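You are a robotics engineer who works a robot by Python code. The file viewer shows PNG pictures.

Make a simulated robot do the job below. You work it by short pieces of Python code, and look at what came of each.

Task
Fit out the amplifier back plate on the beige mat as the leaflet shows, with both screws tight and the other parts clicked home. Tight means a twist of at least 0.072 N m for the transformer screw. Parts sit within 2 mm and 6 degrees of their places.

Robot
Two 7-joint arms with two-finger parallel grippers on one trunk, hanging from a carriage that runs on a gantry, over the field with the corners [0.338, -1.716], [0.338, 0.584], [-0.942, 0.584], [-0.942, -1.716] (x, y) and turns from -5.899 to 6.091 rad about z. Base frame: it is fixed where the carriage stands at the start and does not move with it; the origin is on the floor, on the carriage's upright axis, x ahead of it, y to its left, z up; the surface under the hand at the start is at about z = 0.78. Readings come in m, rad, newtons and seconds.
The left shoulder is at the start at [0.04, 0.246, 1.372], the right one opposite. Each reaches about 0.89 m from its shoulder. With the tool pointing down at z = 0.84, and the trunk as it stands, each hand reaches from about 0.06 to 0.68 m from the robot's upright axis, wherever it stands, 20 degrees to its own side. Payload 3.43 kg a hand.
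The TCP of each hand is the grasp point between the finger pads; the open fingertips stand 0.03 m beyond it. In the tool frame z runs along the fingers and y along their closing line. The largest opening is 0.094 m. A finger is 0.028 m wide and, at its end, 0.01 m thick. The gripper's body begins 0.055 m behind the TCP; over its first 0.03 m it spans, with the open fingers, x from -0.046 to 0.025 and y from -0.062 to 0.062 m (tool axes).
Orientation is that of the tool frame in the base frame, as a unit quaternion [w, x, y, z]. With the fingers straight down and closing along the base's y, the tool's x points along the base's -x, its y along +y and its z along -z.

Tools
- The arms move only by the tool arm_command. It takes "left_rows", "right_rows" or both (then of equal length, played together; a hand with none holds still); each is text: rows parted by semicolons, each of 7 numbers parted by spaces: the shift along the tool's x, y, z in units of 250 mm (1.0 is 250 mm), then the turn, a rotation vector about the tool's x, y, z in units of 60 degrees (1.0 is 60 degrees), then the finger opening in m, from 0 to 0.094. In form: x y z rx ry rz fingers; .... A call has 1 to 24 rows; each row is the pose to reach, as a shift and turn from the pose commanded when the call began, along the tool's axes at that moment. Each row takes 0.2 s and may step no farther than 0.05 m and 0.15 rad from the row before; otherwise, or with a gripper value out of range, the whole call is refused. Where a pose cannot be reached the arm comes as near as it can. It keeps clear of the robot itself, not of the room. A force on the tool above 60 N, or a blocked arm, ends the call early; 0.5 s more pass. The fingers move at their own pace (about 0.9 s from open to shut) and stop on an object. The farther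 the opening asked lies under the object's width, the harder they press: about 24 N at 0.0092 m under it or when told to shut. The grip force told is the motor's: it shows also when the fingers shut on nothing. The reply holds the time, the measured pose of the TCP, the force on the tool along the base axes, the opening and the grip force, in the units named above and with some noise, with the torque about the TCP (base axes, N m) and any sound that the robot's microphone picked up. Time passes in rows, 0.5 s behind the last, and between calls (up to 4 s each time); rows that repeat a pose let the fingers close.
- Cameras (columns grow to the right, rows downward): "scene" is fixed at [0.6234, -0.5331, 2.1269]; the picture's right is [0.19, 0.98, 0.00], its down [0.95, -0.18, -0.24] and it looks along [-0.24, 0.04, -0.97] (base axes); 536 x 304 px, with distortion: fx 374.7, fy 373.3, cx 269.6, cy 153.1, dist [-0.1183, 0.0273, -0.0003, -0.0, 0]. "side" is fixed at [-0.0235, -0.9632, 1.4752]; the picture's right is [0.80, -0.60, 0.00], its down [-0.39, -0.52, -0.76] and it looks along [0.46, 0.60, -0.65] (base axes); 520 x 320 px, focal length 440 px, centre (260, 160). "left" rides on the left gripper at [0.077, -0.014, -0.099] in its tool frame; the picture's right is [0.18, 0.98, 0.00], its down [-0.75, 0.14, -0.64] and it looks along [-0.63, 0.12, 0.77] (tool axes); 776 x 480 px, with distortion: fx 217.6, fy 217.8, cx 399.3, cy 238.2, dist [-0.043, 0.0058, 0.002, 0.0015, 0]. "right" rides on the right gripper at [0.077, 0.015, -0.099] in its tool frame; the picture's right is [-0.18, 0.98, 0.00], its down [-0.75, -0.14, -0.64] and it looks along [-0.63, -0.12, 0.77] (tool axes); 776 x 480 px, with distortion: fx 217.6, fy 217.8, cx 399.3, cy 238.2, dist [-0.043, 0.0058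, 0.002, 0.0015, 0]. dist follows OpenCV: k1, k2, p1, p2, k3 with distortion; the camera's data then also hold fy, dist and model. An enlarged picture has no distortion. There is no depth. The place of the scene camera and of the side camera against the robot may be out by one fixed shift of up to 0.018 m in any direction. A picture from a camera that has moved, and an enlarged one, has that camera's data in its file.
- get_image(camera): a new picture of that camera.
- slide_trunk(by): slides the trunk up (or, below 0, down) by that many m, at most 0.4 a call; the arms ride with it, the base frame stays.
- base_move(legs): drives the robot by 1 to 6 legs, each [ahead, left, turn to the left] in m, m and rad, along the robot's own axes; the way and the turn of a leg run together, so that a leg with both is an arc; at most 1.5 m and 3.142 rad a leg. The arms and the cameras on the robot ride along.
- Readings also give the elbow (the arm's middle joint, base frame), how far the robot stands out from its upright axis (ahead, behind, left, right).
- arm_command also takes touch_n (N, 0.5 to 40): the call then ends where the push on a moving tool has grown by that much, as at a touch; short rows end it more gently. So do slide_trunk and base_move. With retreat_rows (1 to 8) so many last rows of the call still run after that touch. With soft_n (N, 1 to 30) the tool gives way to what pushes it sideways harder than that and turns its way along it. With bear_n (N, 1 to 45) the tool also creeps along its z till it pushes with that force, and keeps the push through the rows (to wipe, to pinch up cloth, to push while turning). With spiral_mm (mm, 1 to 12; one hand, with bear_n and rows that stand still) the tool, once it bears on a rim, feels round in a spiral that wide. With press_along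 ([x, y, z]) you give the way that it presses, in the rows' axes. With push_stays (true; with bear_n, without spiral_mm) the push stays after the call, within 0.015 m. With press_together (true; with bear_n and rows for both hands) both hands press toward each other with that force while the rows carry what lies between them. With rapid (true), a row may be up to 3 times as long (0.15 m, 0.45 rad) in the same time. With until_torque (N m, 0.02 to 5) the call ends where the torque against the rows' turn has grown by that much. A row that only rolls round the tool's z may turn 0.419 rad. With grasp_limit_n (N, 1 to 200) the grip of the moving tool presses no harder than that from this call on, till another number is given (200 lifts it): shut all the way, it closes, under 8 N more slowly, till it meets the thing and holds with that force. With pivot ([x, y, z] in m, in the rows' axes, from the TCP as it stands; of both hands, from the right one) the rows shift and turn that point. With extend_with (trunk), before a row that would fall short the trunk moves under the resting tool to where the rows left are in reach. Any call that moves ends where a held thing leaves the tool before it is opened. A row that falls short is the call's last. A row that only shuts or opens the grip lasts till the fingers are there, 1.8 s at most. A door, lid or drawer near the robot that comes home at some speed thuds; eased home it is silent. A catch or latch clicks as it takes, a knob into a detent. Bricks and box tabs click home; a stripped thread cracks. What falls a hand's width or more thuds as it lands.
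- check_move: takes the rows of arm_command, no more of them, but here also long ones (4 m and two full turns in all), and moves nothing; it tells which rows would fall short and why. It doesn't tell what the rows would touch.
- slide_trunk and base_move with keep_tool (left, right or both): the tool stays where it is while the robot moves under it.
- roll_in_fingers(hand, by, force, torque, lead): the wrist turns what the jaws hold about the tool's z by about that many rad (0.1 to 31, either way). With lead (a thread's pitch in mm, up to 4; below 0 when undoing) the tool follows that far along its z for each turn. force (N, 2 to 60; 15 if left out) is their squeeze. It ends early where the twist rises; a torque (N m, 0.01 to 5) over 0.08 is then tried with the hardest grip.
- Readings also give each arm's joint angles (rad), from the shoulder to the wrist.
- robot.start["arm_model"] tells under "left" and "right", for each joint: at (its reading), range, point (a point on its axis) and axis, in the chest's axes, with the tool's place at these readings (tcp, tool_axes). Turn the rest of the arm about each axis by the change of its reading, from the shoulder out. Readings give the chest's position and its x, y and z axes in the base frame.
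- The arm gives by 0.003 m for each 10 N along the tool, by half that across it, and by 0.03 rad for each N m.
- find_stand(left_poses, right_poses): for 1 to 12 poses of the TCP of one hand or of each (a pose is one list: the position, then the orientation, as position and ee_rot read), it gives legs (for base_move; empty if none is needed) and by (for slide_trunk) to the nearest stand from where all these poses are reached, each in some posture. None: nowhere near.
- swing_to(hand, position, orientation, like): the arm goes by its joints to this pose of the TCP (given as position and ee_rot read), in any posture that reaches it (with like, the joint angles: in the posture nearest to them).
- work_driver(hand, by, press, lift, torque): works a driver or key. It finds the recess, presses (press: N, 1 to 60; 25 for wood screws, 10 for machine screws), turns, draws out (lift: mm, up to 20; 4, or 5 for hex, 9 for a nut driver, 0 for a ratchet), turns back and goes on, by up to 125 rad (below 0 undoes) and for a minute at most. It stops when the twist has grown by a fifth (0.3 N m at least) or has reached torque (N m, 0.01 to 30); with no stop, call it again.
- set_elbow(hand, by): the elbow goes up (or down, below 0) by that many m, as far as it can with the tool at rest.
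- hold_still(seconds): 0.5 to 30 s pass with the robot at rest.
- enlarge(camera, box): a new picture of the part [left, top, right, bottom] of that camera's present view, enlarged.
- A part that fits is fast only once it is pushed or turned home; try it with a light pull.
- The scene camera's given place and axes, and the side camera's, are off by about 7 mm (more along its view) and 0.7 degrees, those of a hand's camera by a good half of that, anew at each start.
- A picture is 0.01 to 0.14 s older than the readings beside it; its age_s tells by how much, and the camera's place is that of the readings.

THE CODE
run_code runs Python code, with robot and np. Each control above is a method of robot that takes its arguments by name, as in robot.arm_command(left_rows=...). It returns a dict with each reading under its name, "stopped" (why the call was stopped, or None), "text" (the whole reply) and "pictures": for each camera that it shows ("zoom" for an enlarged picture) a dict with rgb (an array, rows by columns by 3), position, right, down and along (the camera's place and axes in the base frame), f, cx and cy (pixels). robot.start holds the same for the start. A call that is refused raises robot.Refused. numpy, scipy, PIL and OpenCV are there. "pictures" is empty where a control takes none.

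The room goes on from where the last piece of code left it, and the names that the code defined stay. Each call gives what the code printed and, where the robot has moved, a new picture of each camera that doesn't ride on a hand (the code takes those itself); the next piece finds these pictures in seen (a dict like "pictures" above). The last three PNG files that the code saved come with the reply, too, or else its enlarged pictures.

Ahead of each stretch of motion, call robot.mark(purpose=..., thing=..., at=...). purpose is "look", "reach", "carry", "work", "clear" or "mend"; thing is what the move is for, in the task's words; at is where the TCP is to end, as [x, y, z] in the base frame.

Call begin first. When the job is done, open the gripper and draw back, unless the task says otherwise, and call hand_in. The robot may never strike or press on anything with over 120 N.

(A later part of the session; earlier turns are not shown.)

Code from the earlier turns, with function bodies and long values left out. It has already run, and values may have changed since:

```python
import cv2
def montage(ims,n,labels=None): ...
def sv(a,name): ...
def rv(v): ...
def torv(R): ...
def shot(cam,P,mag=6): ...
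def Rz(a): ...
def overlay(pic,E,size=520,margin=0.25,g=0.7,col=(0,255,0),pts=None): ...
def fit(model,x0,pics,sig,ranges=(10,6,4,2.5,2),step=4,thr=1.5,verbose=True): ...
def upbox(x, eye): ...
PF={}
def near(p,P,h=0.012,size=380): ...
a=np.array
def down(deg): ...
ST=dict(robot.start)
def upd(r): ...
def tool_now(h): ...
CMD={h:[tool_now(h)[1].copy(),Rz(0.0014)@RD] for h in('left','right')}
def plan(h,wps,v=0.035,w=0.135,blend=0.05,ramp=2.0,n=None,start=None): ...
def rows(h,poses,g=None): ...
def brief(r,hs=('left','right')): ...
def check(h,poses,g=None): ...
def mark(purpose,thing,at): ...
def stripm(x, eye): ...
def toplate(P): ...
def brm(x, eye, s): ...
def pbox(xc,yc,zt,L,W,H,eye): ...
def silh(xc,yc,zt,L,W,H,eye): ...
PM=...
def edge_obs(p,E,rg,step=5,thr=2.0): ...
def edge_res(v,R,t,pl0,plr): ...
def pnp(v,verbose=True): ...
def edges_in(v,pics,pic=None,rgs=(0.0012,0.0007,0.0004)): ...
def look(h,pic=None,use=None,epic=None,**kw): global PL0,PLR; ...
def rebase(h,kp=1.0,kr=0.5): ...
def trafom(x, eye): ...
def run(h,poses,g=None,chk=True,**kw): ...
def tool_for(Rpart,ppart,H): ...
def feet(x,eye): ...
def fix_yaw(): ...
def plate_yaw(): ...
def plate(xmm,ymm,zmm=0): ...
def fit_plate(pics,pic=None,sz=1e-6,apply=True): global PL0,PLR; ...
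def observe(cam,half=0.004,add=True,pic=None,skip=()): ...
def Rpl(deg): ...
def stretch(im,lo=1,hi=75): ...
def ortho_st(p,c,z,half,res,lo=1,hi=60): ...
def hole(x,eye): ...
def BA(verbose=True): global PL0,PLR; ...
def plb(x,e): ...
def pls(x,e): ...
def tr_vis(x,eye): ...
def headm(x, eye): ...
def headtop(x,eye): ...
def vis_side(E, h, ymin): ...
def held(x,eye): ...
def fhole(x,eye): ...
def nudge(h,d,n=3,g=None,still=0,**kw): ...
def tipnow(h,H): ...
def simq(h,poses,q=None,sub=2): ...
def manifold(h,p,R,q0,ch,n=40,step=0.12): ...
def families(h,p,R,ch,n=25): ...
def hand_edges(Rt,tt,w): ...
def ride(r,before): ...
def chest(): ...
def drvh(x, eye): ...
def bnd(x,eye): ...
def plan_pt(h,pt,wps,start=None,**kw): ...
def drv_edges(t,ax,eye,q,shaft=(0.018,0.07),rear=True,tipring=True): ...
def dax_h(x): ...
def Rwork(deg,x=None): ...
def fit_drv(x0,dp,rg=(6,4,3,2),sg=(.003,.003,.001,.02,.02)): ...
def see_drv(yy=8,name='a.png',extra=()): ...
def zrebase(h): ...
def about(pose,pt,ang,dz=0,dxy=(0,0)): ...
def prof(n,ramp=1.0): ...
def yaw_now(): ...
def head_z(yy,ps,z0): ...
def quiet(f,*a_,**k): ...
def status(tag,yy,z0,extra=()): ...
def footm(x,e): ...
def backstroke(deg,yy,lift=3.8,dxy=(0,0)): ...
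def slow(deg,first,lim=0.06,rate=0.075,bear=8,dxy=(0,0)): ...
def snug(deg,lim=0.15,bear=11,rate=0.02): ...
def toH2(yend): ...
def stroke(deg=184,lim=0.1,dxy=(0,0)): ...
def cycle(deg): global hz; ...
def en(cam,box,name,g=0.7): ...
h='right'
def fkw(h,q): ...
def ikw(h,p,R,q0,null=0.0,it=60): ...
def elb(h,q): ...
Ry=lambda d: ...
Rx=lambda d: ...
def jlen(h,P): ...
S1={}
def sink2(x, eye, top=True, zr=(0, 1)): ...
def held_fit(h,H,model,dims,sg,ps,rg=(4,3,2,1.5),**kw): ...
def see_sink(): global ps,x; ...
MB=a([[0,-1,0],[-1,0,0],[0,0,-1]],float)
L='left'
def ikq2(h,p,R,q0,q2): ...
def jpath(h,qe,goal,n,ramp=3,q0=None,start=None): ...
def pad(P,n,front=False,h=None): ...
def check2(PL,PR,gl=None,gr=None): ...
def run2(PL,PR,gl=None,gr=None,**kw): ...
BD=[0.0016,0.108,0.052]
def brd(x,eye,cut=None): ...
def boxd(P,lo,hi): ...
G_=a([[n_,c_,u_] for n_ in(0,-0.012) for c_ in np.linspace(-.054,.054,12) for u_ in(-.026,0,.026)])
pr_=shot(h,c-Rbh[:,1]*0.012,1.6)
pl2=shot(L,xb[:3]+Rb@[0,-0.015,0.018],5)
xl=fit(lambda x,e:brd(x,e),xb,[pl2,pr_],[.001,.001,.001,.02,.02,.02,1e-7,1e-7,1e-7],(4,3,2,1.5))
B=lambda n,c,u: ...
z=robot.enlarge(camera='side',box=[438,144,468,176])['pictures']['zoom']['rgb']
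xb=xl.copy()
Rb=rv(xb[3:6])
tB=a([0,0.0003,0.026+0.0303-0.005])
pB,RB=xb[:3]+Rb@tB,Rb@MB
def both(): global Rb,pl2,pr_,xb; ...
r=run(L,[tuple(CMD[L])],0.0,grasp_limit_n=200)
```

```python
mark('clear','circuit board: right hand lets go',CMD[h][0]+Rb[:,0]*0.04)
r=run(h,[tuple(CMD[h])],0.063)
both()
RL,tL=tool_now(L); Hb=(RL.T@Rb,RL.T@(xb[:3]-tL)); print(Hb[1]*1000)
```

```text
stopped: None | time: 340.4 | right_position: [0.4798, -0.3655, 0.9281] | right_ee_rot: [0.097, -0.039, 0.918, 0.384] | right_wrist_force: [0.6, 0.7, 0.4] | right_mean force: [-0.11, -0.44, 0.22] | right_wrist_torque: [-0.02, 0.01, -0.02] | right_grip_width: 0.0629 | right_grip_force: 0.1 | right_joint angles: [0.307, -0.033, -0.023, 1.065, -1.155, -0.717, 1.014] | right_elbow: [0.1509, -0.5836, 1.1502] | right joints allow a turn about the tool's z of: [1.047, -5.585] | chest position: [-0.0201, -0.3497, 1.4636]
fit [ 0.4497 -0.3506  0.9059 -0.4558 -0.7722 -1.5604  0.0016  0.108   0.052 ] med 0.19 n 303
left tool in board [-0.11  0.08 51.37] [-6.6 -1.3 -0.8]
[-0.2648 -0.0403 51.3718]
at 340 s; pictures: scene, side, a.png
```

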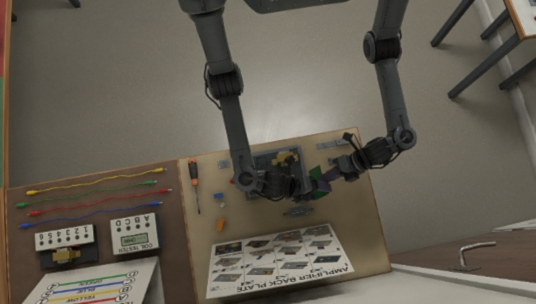

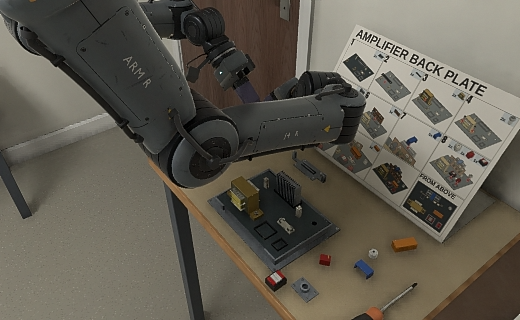

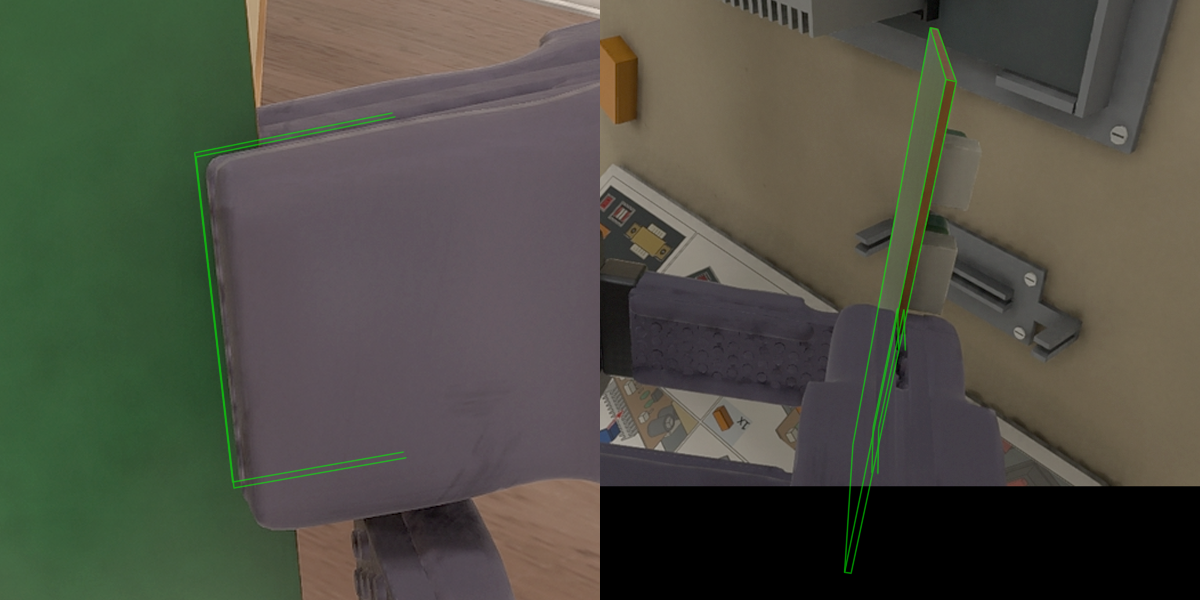

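```python
xc=PF['clip'].copy(); pc=[S1['clip',c] for c in('scene','side','right')]
xc=fit(upbox,xc,pc,[.001,.001,.0005,.05,.0005,.0005,.0003],(4,3,2,1.5))
sh=a([0,0.14,0])
pI,RI=tool_for(Rpl(0),plate(33,8,26+62)+sh,Hb)
pch=a([xc[0],xc[1],0.895])+sh
p0,R0=CMD[h]
PR=plan(h,[(p0+Rb[:,0]*0.04,R0,0.02),(pch,down(0))],v=0.03,w=0.12,ramp=2.5); print(len(PR))
PL=plan_pt(L,Hb[1],[(plate(33,8,26+62)+sh,RI)],v=0.03,w=0.125,ramp=2.5); print(len(PL))
n=len(PL)+4; PL_=pad(PL,n,True,L); PR_=pad(PR,n)
for (p,R),(q,e,el),(pr,Rr_),(q2_,_,_) in zip(PL_,simq(L,PL_),PR_,simq(h,PR_)):
    Q=p+(Hb[1]+G_@Hb[0].T)@R.T; tips=a([pr+Rr_@[sx*.014,sy*0.036,0.03] for sx in(-1,1) for sy in(-1,1)])
    print(np.round(p,3),np.round(q,2),'| R',np.round(pr,3),np.round(q2_[[1,4,5]],2),'board-tips %.0f'%(1000*np.linalg.norm(Q[:,None]-tips,axis=2).min()),'tips-sink %.0f'%boxd(tips,[41,-22,0],[60,38,52]),'zmin %.3f'%Q[:,2].min())
print(check2(PL_+[(pI-[0,0,0.03],RI),(pI-[0,0,0.058],RI)],pad(PR_,n+2)))
```

```text
fit [ 0.4157 -0.6928  0.793  -0.0097  0.016   0.0324  0.0138] med 0.22 n 407
11
17
[ 0.442 -0.314  0.941] [ 0.18 -0.02  0.02  1.28 -1.27 -0.76  1.12] | R [ 0.479 -0.369  0.931] [-0.03 -1.17 -0.72] board-tips 11 tips-sink 92 zmin 0.868
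[ 0.442 -0.314  0.941] [ 0.18 -0.02  0.02  1.28 -1.27 -0.76  1.12] | R [ 0.476 -0.382  0.943] [-0.02 -1.23 -0.74] board-tips 18 tips-sink 88 zmin 0.868
[ 0.442 -0.314  0.941] [ 0.18 -0.02  0.02  1.28 -1.27 -0.76  1.12] | R [ 0.47  -0.403  0.95 ] [ 0.01 -1.3  -0.78] board-tips 34 tips-sink 75 zmin 0.868
[ 0.442 -0.314  0.941] [ 0.18 -0.02  0.02  1.28 -1.27 -0.76  1.12] | R [ 0.462 -0.425  0.943] [ 0.04 -1.31 -0.87] board-tips 42 tips-sink 58 zmin 0.868
[ 0.441 -0.314  0.941] [ 0.17 -0.02  0.02  1.3  -1.26 -0.78  1.14] | R [ 0.454 -0.447  0.935] [ 0.06 -1.32 -0.96] board-tips 51 tips-sink 47 zmin 0.868
[ 0.438 -0.315  0.941] [ 0.14 -0.04  0.03  1.35 -1.23 -0.82  1.19] | R [ 0.446 -0.47   0.926] [ 0.09 -1.33 -1.05] board-tips 64 tips-sink 38 zmin 0.868
[ 0.433 -0.316  0.941] [ 0.09 -0.06  0.02  1.42 -1.17 -0.88  1.26] | R [ 0.438 -0.492  0.918] [ 0.11 -1.34 -1.13] board-tips 81 tips-sink 34 zmin 0.869
[ 0.428 -0.317  0.941] [ 0.05 -0.09  0.01  1.48 -1.09 -0.96  1.32] | R [ 0.43  -0.514  0.91 ] [ 0.14 -1.35 -1.22] board-tips 99 tips-sink 39 zmin 0.869
[ 0.424 -0.318  0.941] [ 0.01 -0.11 -0.01  1.54 -1.   -1.03  1.37] | R [ 0.422 -0.535  0.902] [ 0.16 -1.35 -1.3 ] board-tips 118 tips-sink 27 zmin 0.869
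[ 0.42  -0.32   0.941] [-0.03 -0.13 -0.05  1.58 -0.89 -1.09  1.41] | R [ 0.417 -0.548  0.897] [ 0.17 -1.34 -1.35] board-tips 130 tips-sink 22 zmin 0.869
[ 0.416 -0.322  0.941] [-0.05 -0.13 -0.11  1.62 -0.76 -1.15  1.45] | R [ 0.416 -0.553  0.895] [ 0.17 -1.34 -1.37] board-tips 133 tips-sink 23 zmin 0.867
[ 0.413 -0.323  0.941] [-0.06 -0.11 -0.17  1.64 -0.63 -1.2   1.5 ] | R [ 0.416 -0.553  0.895] [ 0.17 -1.34 -1.37] board-tips 131 tips-sink 23 zmin 0.864
[ 0.41  -0.325  0.941] [-0.06 -0.1  -0.24  1.65 -0.5  -1.26  1.56] | R [ 0.416 -0.553  0.895] [ 0.17 -1.34 -1.37] board-tips 129 tips-sink 23 zmin 0.862
[ 0.407 -0.327  0.94 ] [-0.05 -0.08 -0.31  1.65 -0.39 -1.31  1.63] | R [ 0.416 -0.553  0.895] [ 0.17 -1.34 -1.37] board-tips 128 tips-sink 23 zmin 0.860
[ 0.405 -0.328  0.94 ] [-0.03 -0.06 -0.38  1.64 -0.29 -1.37  1.71] | R [ 0.416 -0.553  0.895] [ 0.17 -1.34 -1.37] board-tips 127 tips-sink 23 zmin 0.858
[ 0.403 -0.329  0.939] [ 0.   -0.05 -0.43  1.63 -0.2  -1.42  1.79] | R [ 0.416 -0.553  0.895] [ 0.17 -1.34 -1.37] board-tips 126 tips-sink 23 zmin 0.857
[ 0.402 -0.331  0.938] [ 0.03 -0.05 -0.47  1.6  -0.13 -1.48  1.87] | R [ 0.416 -0.553  0.895] [ 0.17 -1.34 -1.37] board-tips 127 tips-sink 23 zmin 0.857
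[ 0.4   -0.332  0.937] [ 0.07 -0.05 -0.51  1.57 -0.06 -1.54  1.95] | R [ 0.416 -0.553  0.895] [ 0.17 -1.34 -1.37] board-tips 127 tips-sink 23 zmin 0.857
[ 0.399 -0.332  0.936] [ 0.1  -0.06 -0.53  1.53 -0.   -1.59  2.02] | R [ 0.416 -0.553  0.895] [ 0.17 -1.34 -1.37] board-tips 129 tips-sink 23 zmin 0.857
[ 0.399 -0.333  0.935] [ 0.11 -0.07 -0.54  1.5   0.03 -1.62  2.07] | R [ 0.416 -0.553  0.895] [ 0.17 -1.34 -1.37] board-tips 130 tips-sink 23 zmin 0.857
[ 0.399 -0.333  0.935] [ 0.12 -0.08 -0.54  1.49  0.04 -1.63  2.08] | R [ 0.416 -0.553  0.895] [ 0.17 -1.34 -1.37] board-tips 130 tips-sink 23 zmin 0.857
every row is in reach
at 340 s; pictures: scene, side
```

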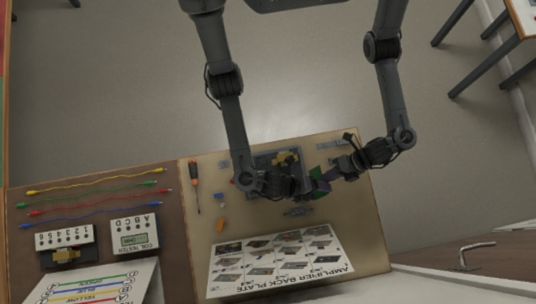

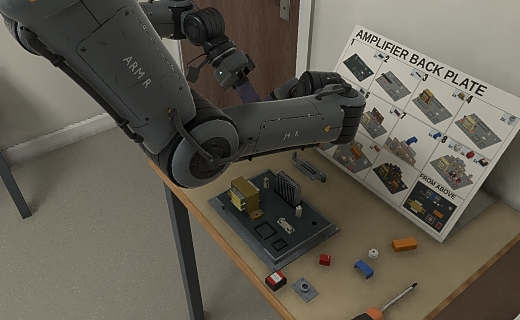

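```python
PR=plan(h,[(p0+Rb[:,0]*0.04,R0,0.02),(pch,down(0))],n=15,ramp=2.0); PR_=pad(PR,n)
mark('carry','circuit board',pI-sh-[0,0,0.055])
r=run2(PL_,PR_,None,list(np.interp(np.arange(n),[5,12],[0.063,0.046])))
vL=look(L); RL,tL=tool_now(L); c=tL+RL@Hb[1]
pl2=shot(L,c+RL@[0.03,0,0],3); psd=shot('side',c,5)
x,Hn=held_fit(L,Hb,brd,BD,[.0005,.0005,.0005,.01,.01,.01],[pl2])
sv(montage([overlay(p,brd(x,p.t),600,0.1) for p in(pl2,psd)],2),'a.png')
```

```text
stopped: None | time: 344.9 | left_position: [0.3977, -0.3325, 0.9364] | left_ee_rot: [-0.003, -0.707, 0.707, -0.001] | left_wrist_force: [0.4, 0.7, 1.5] | left_wrist_torque: [0.02, -0.02, 0.0] | left_grip_width: 0.0006 | left_grip_force: 24.1 | left_joint angles: [0.117, -0.075, -0.538, 1.503, 0.024, -1.639, 2.089] | left_elbow: [0.0851, -0.1449, 1.1302] | right_position: [0.4165, -0.5519, 0.8976] | right_ee_rot: [-0.001, 0.0, 1.0, 0.001] | right_wrist_force: [0.6, 0.1, 0.9] | right_wrist_torque: [-0.03, 0.01, -0.05] | right_grip_width: 0.0451 | right_grip_force: 0.1 | right_joint angles: [0.208, 0.131, -0.086, 1.335, -1.321, -1.421, 1.374] | right_elbow: [0.1188, -0.638, 1.1429] | left joints allow a turn about the tool's z of: [6.283, -1.92] | right joints allow a turn about the tool's z of: [4.189, -5.236] | chest position: [-0.0201, -0.3496, 1.464]
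left {'F2': [-1.34, 0.51], 'F3': [-0.95, 1.39], 'S1': [-2.01, 0.98], 'S2': [-2.14, 1.04], 'P1': [-1.0, 1.76], 'P2': [-1.1, 1.92]}
pnp d [-0.46 -2.6  -5.51  0.43 -0.18 -0.39] sd [0.75 1.07 0.31 0.21 0.12 0.08] res {'F2': 1.5, 'F3': 1.4, 'S1': 0.4, 'S2': 0.5, 'P1': 0.2, 'P2': 0.8}
tool [ 0.3977 -0.3318  0.9357] plate [ 32.04 149.07 140.41] rot vs down [-0.0061  0.0042  1.5655] | vs CMD [-0.94  0.99  1.04] [ 0.   0.1 -5. ]
fit [ 0.3979 -0.3319  0.8843  0.0005 -0.0016 -0.0059  0.0016  0.108   0.052 ] med 0.22 n 122
in hand [-0.27 -0.11 51.43] d [-0.01 -0.07  0.06] [ 1.6 -0.4  1.4] | plate [ 32.21 149.    88.98]
at 345 s; pictures: scene, side, a.png
```

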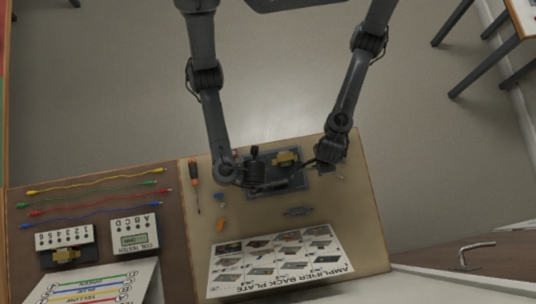

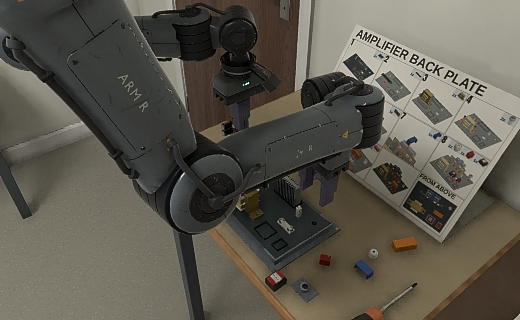

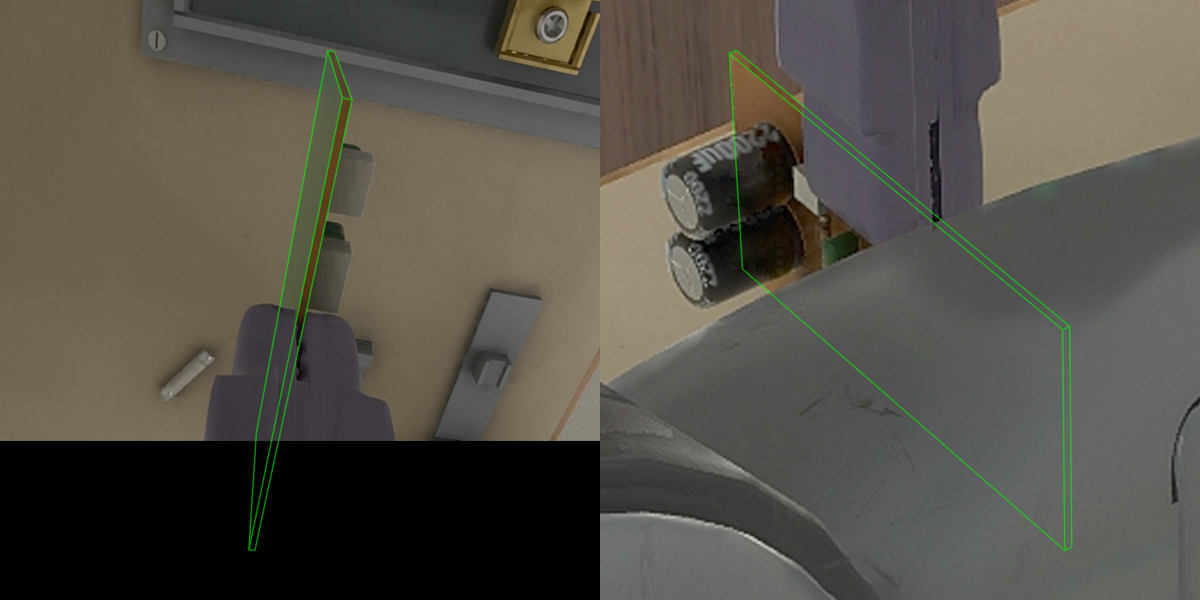

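```python
S1['fuse','left']=shot(L,PF['fuse'][:3],6)
b=chest(); r=upd(robot.base_move(legs=[[0,-0.141,0]])); ride(r,b); brief(r)
UL=('post1','fh','gh','tsock','ssock')
vL=look(L,use=UL,epic='b.png')
def see_b(extra=False):
    global x,pl2,Hn
    RL,tL=tool_now(L); c=tL+RL@Hb[1]
    pl2=shot(L,c+RL@[0.04,0,0.01],3.5)
    x,Hn=held_fit(L,Hb,brd,BD,[.0005,.0005,.0005,.01,.01,.01],[pl2],verbose=False)
    for nm,(R_,c_) in(('fit',(rv(x[3:6]),x[:3])),('prior',(RL@Hb[0],c))): print(nm,[np.round(toplate(c_+R_@[0,s_*0.054,-0.026]),2) for s_ in(-1,1)],np.round(torv(R_@Rpl(0).T)*1000,1))
    pps=[pl2,shot('side',c,5)]
    sv(montage([overlay(p,brd(x,p.t)+PM['post1'][1](p.t),600,0.1) for p in pps],2),'a.png')
see_b()
```

```text
stopped: None | time: 346.4 | left_position: [0.3969, -0.4714, 0.9359] | left_ee_rot: [-0.003, -0.706, 0.708, -0.003] | left_wrist_force: [1.3, -0.4, 0.1] | left_wrist_torque: [0.01, -0.02, 0.0] | left_grip_width: 0.0006 | left_grip_force: 23.8 | left_joint angles: [0.119, -0.075, -0.538, 1.499, 0.024, -1.637, 2.089] | left_elbow: [0.085, -0.2829, 1.1314] | right_position: [0.4157, -0.69, 0.8976] | right_ee_rot: [-0.001, 0.0, 1.0, 0.0] | right_wrist_force: [0.7, -0.8, -0.4] | right_wrist_torque: [0.02, 0.02, -0.01] | right_grip_width: 0.0451 | right_grip_force: 0.0 | right_joint angles: [0.208, 0.131, -0.086, 1.335, -1.323, -1.421, 1.374] | right_elbow: [0.1206, -0.7756, 1.1409] | chest position: [-0.0207, -0.4894, 1.4635]
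left {'F1': [-0.3, 0.38], 'F3': [-0.21, 0.96], 'P1': [-0.21, 0.96], 'P2': [-0.2, 1.01], 'P3': [-0.14, 0.86]}
pnp d [-0.39 -1.55 -2.29  0.13  0.06 -0.42] sd [0.7  0.72 0.21 0.11 0.1  0.07] res {'F1': 3.1, 'F3': 0.9, 'P1': 0.4, 'P2': 0.5, 'P3': 1.4}
tool [ 0.3973 -0.4707  0.9353] plate [ 31.53  10.16 140.01] rot vs down [-0.0047  0.0044  1.568 ] | vs CMD [-0.77  2.18  1.14] [ 1.3  1.1 -2.4]
in hand [-0.2  -0.17 51.42] d [ 0.07 -0.13  0.04] [3.6 0.2 1.4] | plate [31.71 10.06 88.59]
fit [array([ 31.56, -43.92,  62.55]), array([31.99, 64.07, 62.63])] [ 0.7 -2.5 -3.9]
prior [array([ 31.42, -43.85,  62.59]), array([31.69, 64.15, 62.68])] [ 0.9  1.1 -2.6]
at 346 s; pictures: scene, side, b.png, a.png
```

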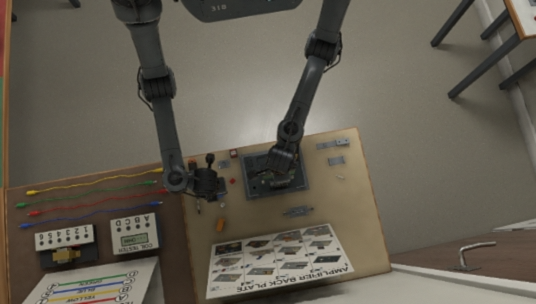

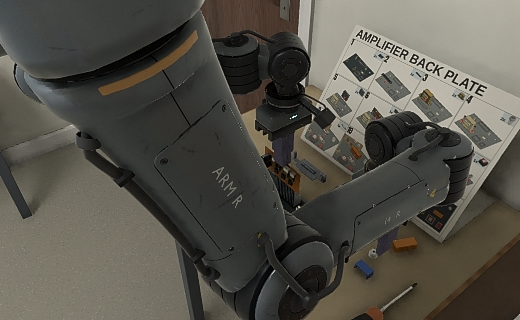

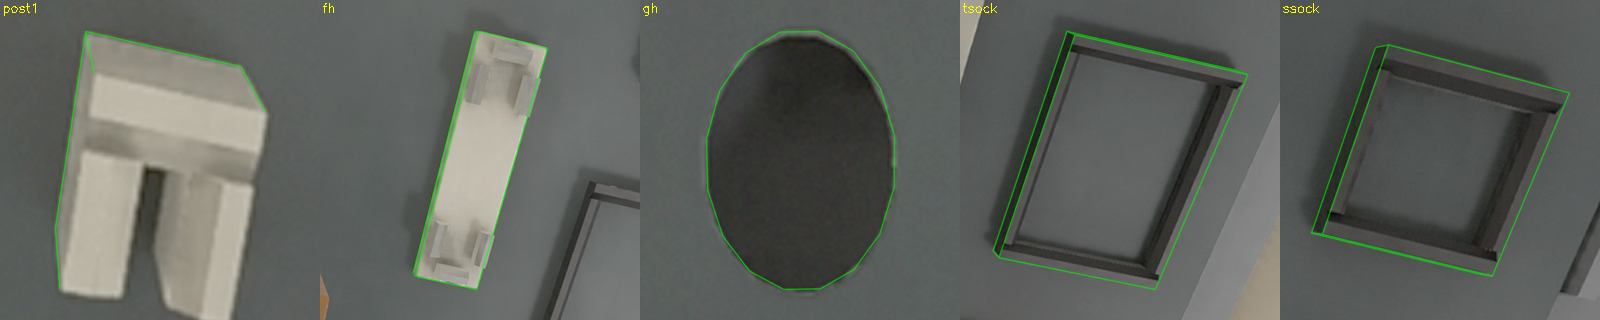

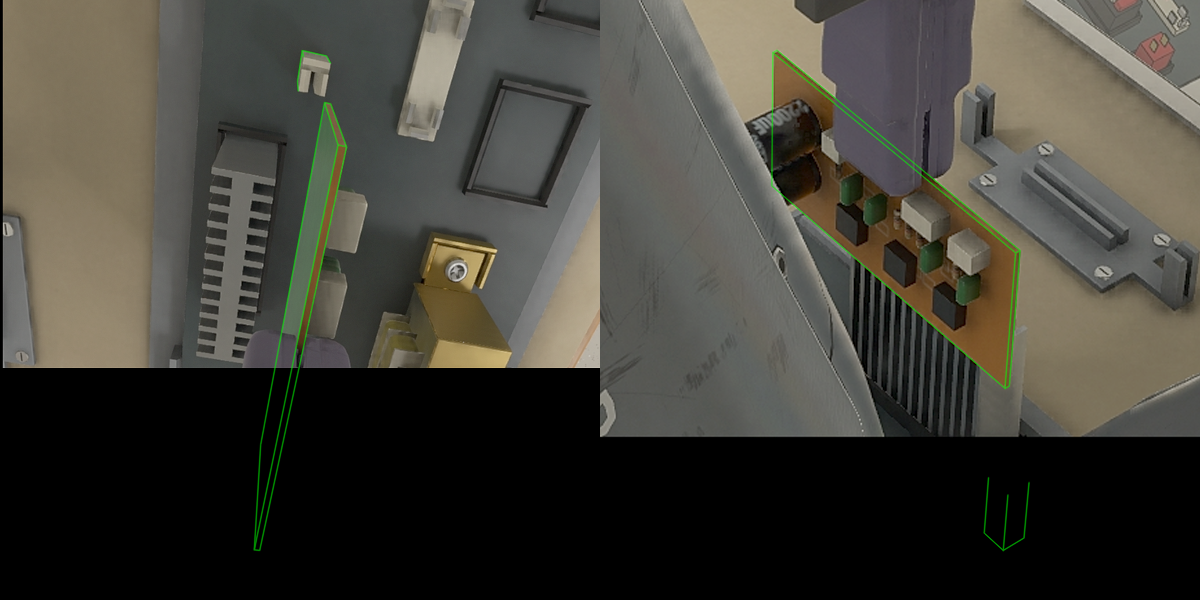

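```python
Hb=(rv(torv(Hn[0]@Hb[0].T)*0.6)@Hb[0],Hb[1]+(Hn[1]-Hb[1])*0.6)
rebase(L,0.7,0.5)
pt,Rt_=tool_for(Rpl(0),plate(34,8,26+28),Hb)
r=run(L,plan(L,[(pt,Rt_)],n=7,ramp=2.5))
vL=look(L,use=UL); see_b()
```

```text
rebase [-0.77  2.18  1.14] [ 1.3  1.1 -2.4]
stopped: None | time: 348.2 | left_position: [0.4014, -0.4733, 0.9023] | left_ee_rot: [-0.003, -0.706, 0.708, -0.003] | left_wrist_force: [0.4, -0.5, -0.1] | left_wrist_torque: [-0.04, -0.02, -0.02] | left_grip_width: 0.0006 | left_grip_force: 24.6 | left_joint angles: [0.131, -0.086, -0.534, 1.386, 0.031, -1.539, 2.079] | left_elbow: [0.091, -0.2887, 1.1354] | left joints allow a turn about the tool's z of: [6.283, -1.571] | chest position: [-0.0207, -0.4899, 1.4634]
left {'F1': [0.78, 0.08], 'F3': [0.45, -0.74], 'P1': [0.15, -0.71], 'P2': [0.03, -0.72], 'P3': [0.04, -0.57]}
pnp d [ 0.   -1.02 -0.59 -1.18  0.44 -0.14] sd [0.65 0.63 0.2  0.08 0.07 0.06] res {'F1': 3.9, 'F3': 0.7, 'P1': 0.3, 'P2': 0.5, 'P3': 1.7}
tool [ 0.3997 -0.4725  0.9012] plate [ 33.99   8.32 105.92] rot vs down [-0.0049  0.0043  1.5676] | vs CMD [0.06 0.21 0.52] [ 0.7 -1.3 -3.8]
in hand [-0.26 -0.17 51.44] d [-0.04 -0.05  0.05] [ 1.7 -2.7  0.4] | plate [34.18  8.28 54.47]
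fit [array([ 34.03, -45.64,  28.29]), array([34.48, 62.36, 28.65])] [ 3.3 -3.  -4.2]
prior [array([ 33.96, -45.74,  28.48]), array([34.36, 62.26, 28.55])] [ 0.7 -1.3 -3.8]
at 348 s; pictures: scene, side, a.png
```

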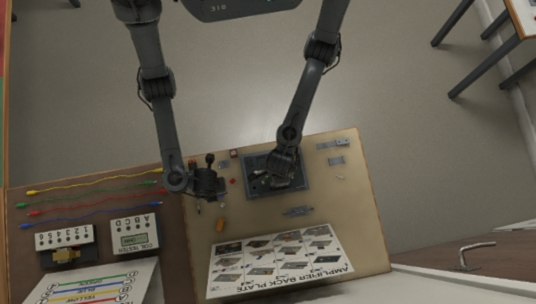

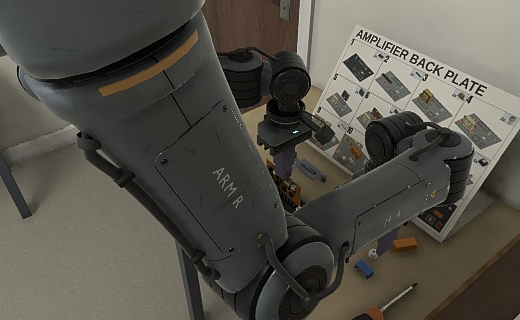

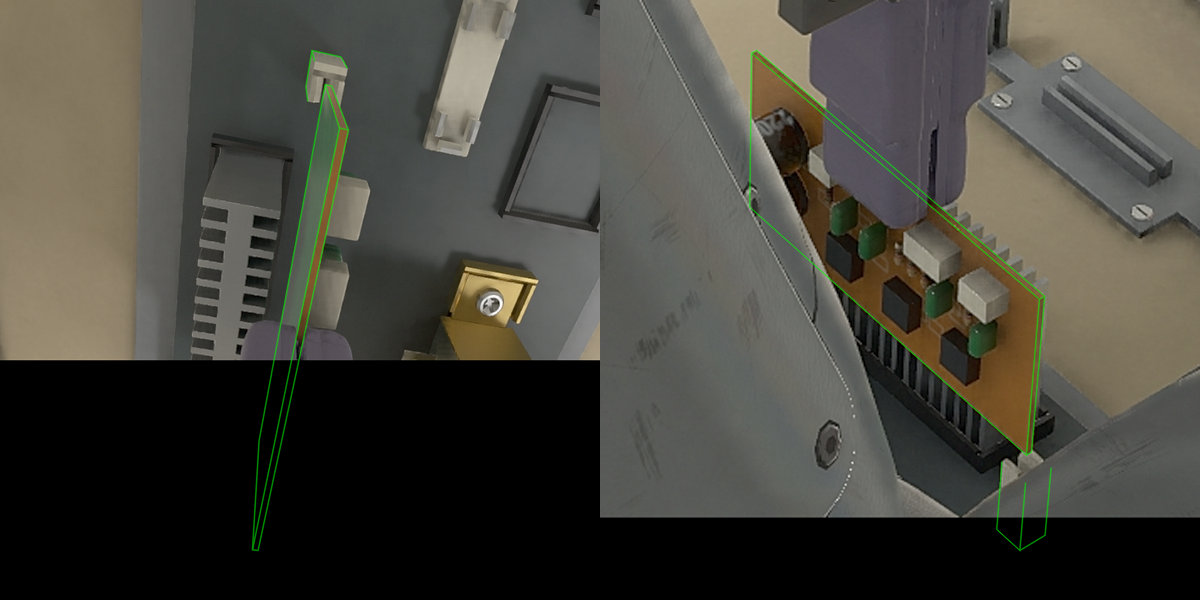

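```python
rebase(L,0.3,0.4)
pt,Rt_=tool_for(Rpl(0),plate(34,8,26+6),Hb)
r=run(L,plan(L,[(pt,Rt_)],n=7,ramp=1.5),touch_n=4)
vL=look(L,use=UL[1:]); see_b()
```

```text
rebase [0.06 0.21 0.52] [ 0.7 -1.3 -3.8]
stopped: None | time: 349.9 | left_position: [0.3985, -0.4736, 0.878] | left_ee_rot: [0.002, 0.707, -0.707, 0.003] | left_wrist_force: [0.0, -0.6, -0.5] | left_wrist_torque: [0.03, -0.03, 0.03] | left_grip_width: 0.0006 | left_grip_force: 23.9 | left_joint angles: [0.138, -0.093, -0.534, 1.309, 0.038, -1.471, 2.073] | left_elbow: [0.0935, -0.2903, 1.1375] | left joints allow a turn about the tool's z of: [6.283, -1.047] | chest position: [-0.0207, -0.4899, 1.4634]
left {'F1': [0.23, 1.72], 'F3': [-0.58, 1.04], 'P1': [-0.85, 1.26], 'P2': [-0.93, 1.21], 'P3': [-0.88, 1.38]}
pnp d [-0.92 -0.74 -1.9   0.35 -0.54  0.3 ] sd [0.66 0.58 0.19 0.06 0.06 0.05] res {'F1': 4.0, 'F3': 0.6, 'P1': 0.6, 'P2': 0.6, 'P3': 1.1}
tool [ 0.399  -0.4731  0.8778] plate [33.22  7.72 82.53] rot vs down [-0.0059  0.0038  1.5679] | vs CMD [-0.71 -0.4  -0.87] [ 0.4 -2.2 -3.5]
in hand [-0.29 -0.38 51.44] d [-0.06 -0.27  0.04] [ 9.9 -4.4  0.4] | plate [33.67  7.68 31.09]
fit [array([ 33.78, -46.19,   4.84]), array([34.19, 61.8 ,  5.35])] [  4.7 -12.1  -3.9]
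prior [array([ 33.27, -46.37,   5.11]), array([33.65, 61.63,  5.15])] [ 0.4 -2.2 -3.5]
at 350 s; pictures: scene, side, a.png
```

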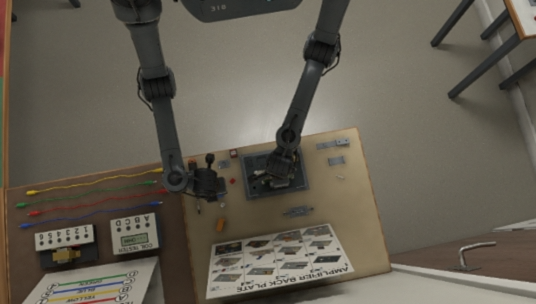

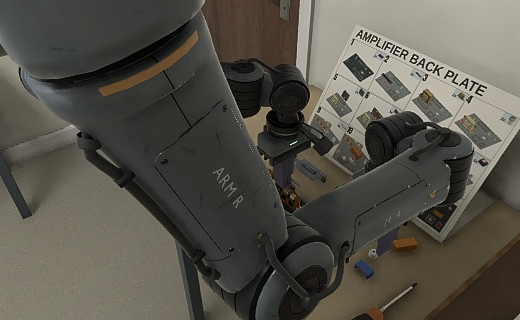

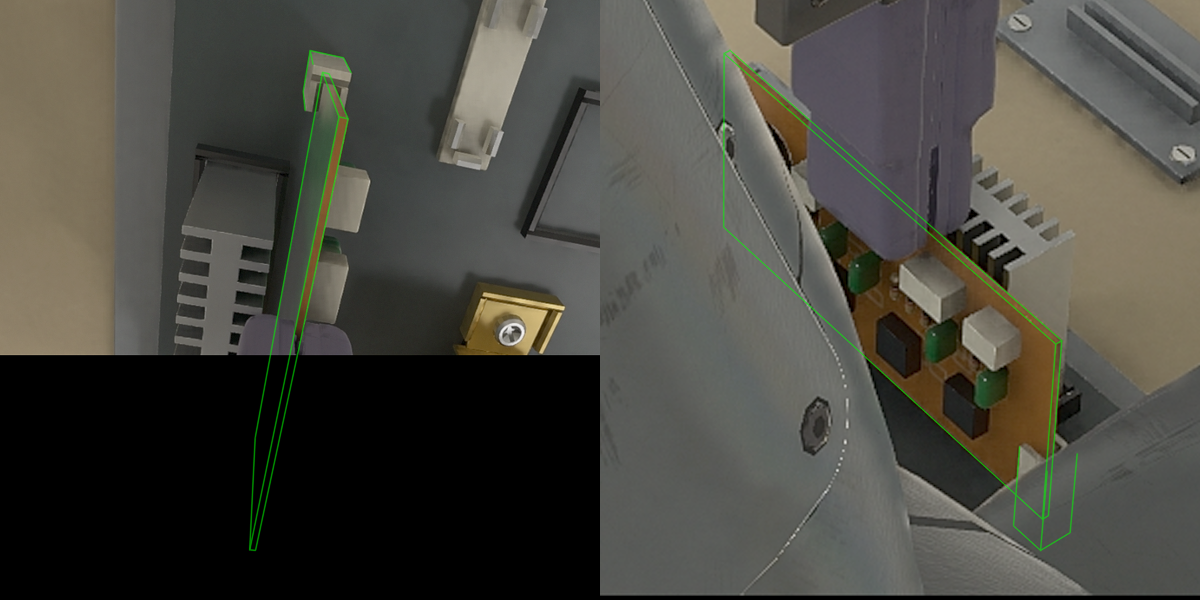

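```python
p0,R0=CMD[L]
ppush=p0+[-0.0034,0,0.0075]
mark('work','circuit board: press home',ppush-[0,0,0.009])
r=run(L,[(p0,R0)],0.012)
r=run(L,plan(L,[(p0+[0,0,0.005],R0,0.003),(ppush,R0)],n=3,ramp=1),0.012)
vL=look(L,use=UL[1:])
def see_b2(z0):
    global xb,pl2
    xb=np.r_[plate(34,8,26+z0),torv(Rpl(0)),BD]
    pl2=shot(L,plate(34,-30,30),3.5); psd=shot('side',plate(34,0,35),5)
    def m(x,e):
        R=rv(x[3:6]); f=lambda n,c,u: a(x[:3])+R@a([n,c,u])/1000
        if e[2]>1.2: return [(f(.8,-20,26),f(.8,-54,26)),(f(.8,-54,26),f(.8,-54,2))]
        return [(f(s,-54,26),f(s,-20,26)) for s in(-.8,.8)]+[(f(-.8,-54,26),f(-.8,-54,2)),(f(-.8,-54,26),f(.8,-54,26)),(f(.8,-45,-26),f(.8,-10,-26))]
    xb=fit(m,xb,[pl2,psd],[.0003,.0003,.003,.02,.02,.003,1e-7,1e-7,1e-7],(8,5,3,2,1.5),verbose=False)
    print([np.round(toplate(xb[:3]+rv(xb[3:6])@[0,s_*0.054,-0.026]),2) for s_ in(-1,1)],'top',np.round(toplate(xb[:3]+rv(xb[3:6])@[0,0,0.026]),2),'tip',np.round(tipnow(L,a([0,0,0.0303])),2))
    sv(montage([overlay(p,brd(xb,p.t),600,0.1) for p in (pl2,psd)],2),'a.png')
see_b2(2)
```

```text
stopped: None | time: 350.7 | left_position: [0.3985, -0.4736, 0.878] | left_ee_rot: [0.002, 0.707, -0.707, 0.003] | left_wrist_force: [0.5, 0.8, -0.1] | left_mean force: [0.02, 0.24, -0.24] | left_wrist_torque: [0.0, 0.02, 0.0] | left_grip_width: 0.0116 | left_grip_force: 0.1 | left_joint angles: [0.138, -0.093, -0.534, 1.309, 0.038, -1.471, 2.073] | left_elbow: [0.0935, -0.2903, 1.1375] | left joints allow a turn about the tool's z of: [6.283, -1.047] | chest position: [-0.0207, -0.4899, 1.4635]
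stopped: None | time: 351.8 | left_position: [0.3958, -0.4722, 0.8867] | left_ee_rot: [0.002, 0.707, -0.707, 0.003] | left_wrist_force: [0.2, 0.2, -0.1] | left_wrist_torque: [0.05, 0.02, 0.06] | left_grip_width: 0.0116 | left_grip_force: 0.1 | left_joint angles: [0.124, -0.086, -0.539, 1.351, 0.042, -1.497, 2.073] | left_elbow: [0.0886, -0.2897, 1.1311] | left joints allow a turn about the tool's z of: [6.283, -1.222] | chest position: [-0.0207, -0.4899, 1.4634]
left {'F1': [1.11, 0.02], 'F3': [1.1, -0.12], 'P1': [0.97, -0.07], 'P2': [0.94, -0.17], 'P3': [0.99, -0.08]}
pnp d [-0.56 -0.51 -0.9  -0.89 -0.07 -0.35] sd [0.64 0.59 0.19 0.07 0.07 0.05] res {'F1': 4.0, 'F3': 1.0, 'P1': 0.4, 'P2': 0.9, 'P3': 0.7}
tool [ 0.3952 -0.4724  0.8858] plate [29.45  8.41 90.51] rot vs down [-0.0058  0.0043  1.5681] | vs CMD [-1.08  0.3  -0.39] [ 0.1 -1.9 -3.3]
[array([ 33.76, -46.07,   1.57]), array([34.07, 61.92,  1.97])] top [33.81  7.73 53.77] tip [29.48  8.22 60.21]
at 352 s; pictures: scene, side, a.png
```

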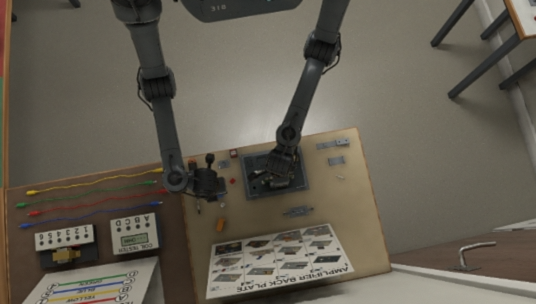

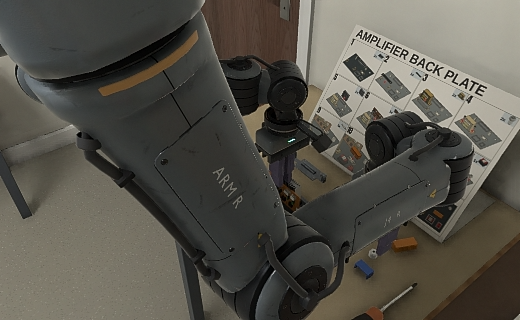

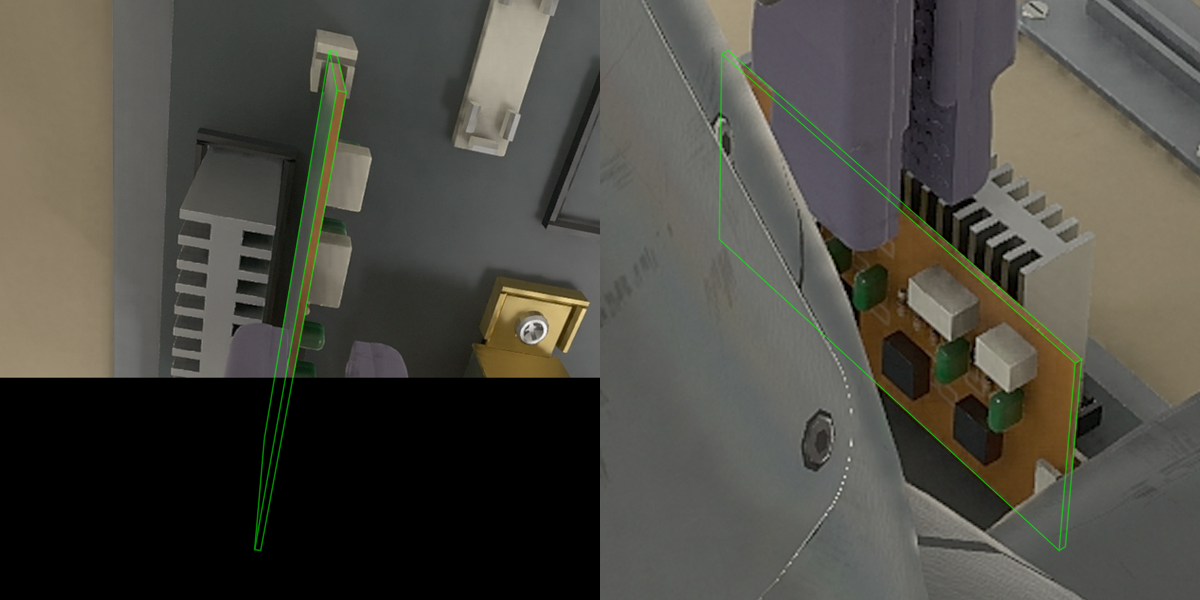

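```python
p0,R0=CMD[L]
P=[(p0,R0)]+plan(L,[(p0+[0.0004,0,-0.0145],R0)],n=7,ramp=1)
r=run(L,P,0.0,touch_n=20)
vL=look(L,use=UL[1:]); see_b2(0)
```

```text
stopped: None | time: 353.9 | left_position: [0.3953, -0.4719, 0.8762] | left_ee_rot: [-0.002, -0.707, 0.708, 0.001] | left_wrist_force: [-5.8, 3.6, 12.0] | left_wrist_torque: [0.1, 0.14, 0.04] | left_grip_width: 0.0 | left_grip_force: 18.7 | left_joint angles: [0.133, -0.091, -0.539, 1.314, 0.045, -1.473, 2.07] | left_elbow: [0.0903, -0.2856, 1.1368] | left joints allow a turn about the tool's z of: [6.283, -1.047] | chest position: [-0.021, -0.4894, 1.4636] | heard: snap
left {'F1': [-0.33, 0.11], 'F3': [0.1, 0.56], 'P1': [0.1, 0.47], 'P2': [0.07, 0.43], 'P3': [0.09, 0.44]}
pnp d [-0.05 -2.72 -1.38 -0.08 -0.22  0.19] sd [0.64 0.65 0.18 0.07 0.06 0.05] res {'F1': 3.7, 'F3': 0.4, 'P1': 0.5, 'P2': 0.7, 'P3': 0.5}
tool [ 0.3956 -0.472   0.8769] plate [29.81  8.83 81.59] rot vs down [-0.0017  0.0053  1.5684] | vs CMD [-1.12  0.71  5.19] [ 2.1  1.4 -3. ]
[array([ 33.86, -46.  ,   0.5 ]), array([34.14, 62.  ,  0.71])] top [33.95  7.9  52.61] tip [29.74  8.69 51.29]
at 354 s; pictures: scene, side, a.png
```

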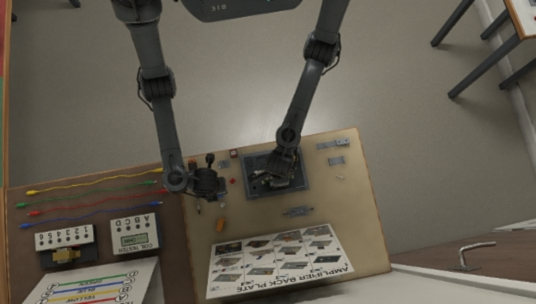

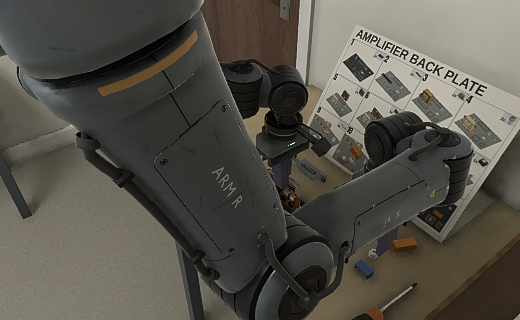

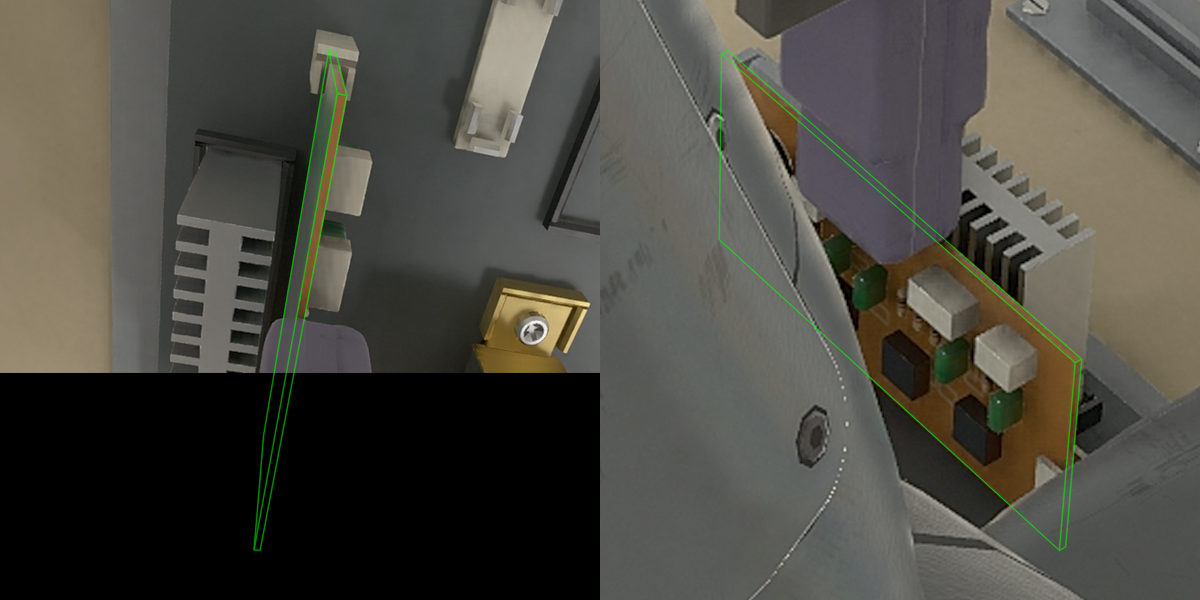

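```python
CMD[L][0]+=a([-0.0004,0.0003,0]); p0,R0=CMD[L]
pg=plate(34,56.5,52.4-4.3+30.3); pu=p0.copy(); pu[2]=pg[2]+0.013
mark('work','circuit board: light pull',pg)
P=plan(L,[(pu,R0,0.004),(pg+[0,0,0.013],R0,0.004),(pg+[0,0,0.007],R0)],n=8,ramp=2)
r=run(L,P,[0,0,0.012,0.012,0.012,0.012,0.012,0.012])
vL=look(L,use=UL[1:]); print(tipnow(L,a([0,0,0.0303])))
assert abs(tipnow(L,a([0,0,0.0303]))[0]-34)<2.5
rebase(L,0.4,0.3)
r=run(L,plan(L,[(pg,R0)],n=3,ramp=1),touch_n=4)
vL=look(L,use=UL[1:]); print(tipnow(L,a([0,0,0.0303])))
sv(montage([near(shot(c,plate(34,50,48),5),plate(34,50,48),0.035,600) for c in(L,'side')],2),'a.png')
```

```text
stopped: None | time: 355.7 | left_position: [0.3994, -0.4244, 0.8828] | left_ee_rot: [-0.002, -0.707, 0.708, -0.001] | left_wrist_force: [-0.4, 0.2, 0.0] | left_wrist_torque: [0.01, 0.03, -0.01] | left_grip_width: 0.012 | left_grip_force: 0.1 | left_joint angles: [0.082, -0.045, -0.438, 1.405, 0.021, -1.499, 1.991] | left_elbow: [0.0773, -0.2748, 1.1292] | left joints allow a turn about the tool's z of: [6.283, -1.745] | chest position: [-0.0207, -0.4899, 1.4634]
left {'F3': [0.61, -1.18], 'P1': [0.5, -1.2], 'P2': [0.45, -1.13], 'P3': [0.47, -1.14]}
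pnp d [-0.63 -0.58 -1.52 -0.06  0.64 -0.47] sd [0.8  0.71 0.21 0.1  0.08 0.07] res {'F3': 1.0, 'P1': 0.2, 'P2': 0.4, 'P3': 0.8}
tool [ 0.4    -0.4244  0.8817] plate [34.25 56.42 86.4 ] rot vs down [-0.0017  0.0049  1.569 ] | vs CMD [ 0.25 -0.07  1.  ] [ 2.4  1.1 -2.4]
[34.1901 56.2981 56.0961]
rebase [ 0.25 -0.07  1.  ] [ 2.4  1.1 -2.4]
stopped: None | time: 356.7 | left_position: [0.3983, -0.4248, 0.8747] | left_ee_rot: [-0.001, -0.707, 0.708, 0.0] | left_wrist_force: [-0.5, -0.6, -0.4] | left_wrist_torque: [-0.03, -0.04, 0.01] | left_grip_width: 0.012 | left_grip_force: 0.1 | left_joint angles: [0.086, -0.049, -0.44, 1.381, 0.023, -1.48, 1.99] | left_elbow: [0.0776, -0.2719, 1.1311] | left joints allow a turn about the tool's z of: [6.283, -1.571] | chest position: [-0.0207, -0.4899, 1.4635]
left {'F3': [-0.29, -0.21], 'P1': [-0.1, -0.33], 'P2': [-0.05, -0.39], 'P3': [-0.04, -0.62]}
pnp d [-0.1  -0.99 -0.17  0.8   0.33 -0.54] sd [0.73 0.75 0.21 0.1  0.07 0.07] res {'F3': 0.7, 'P1': 0.5, 'P2': 0.3, 'P3': 0.4}
tool [ 0.3995 -0.4249  0.8744] plate [33.79 55.91 79.12] rot vs down [-0.0012  0.0049  1.5685] | vs CMD [-0.21 -0.59  0.72] [ 2.6  1.5 -2.8]
[33.7173 55.7948 48.8198]
at 357 s; pictures: scene, side, a.png
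```

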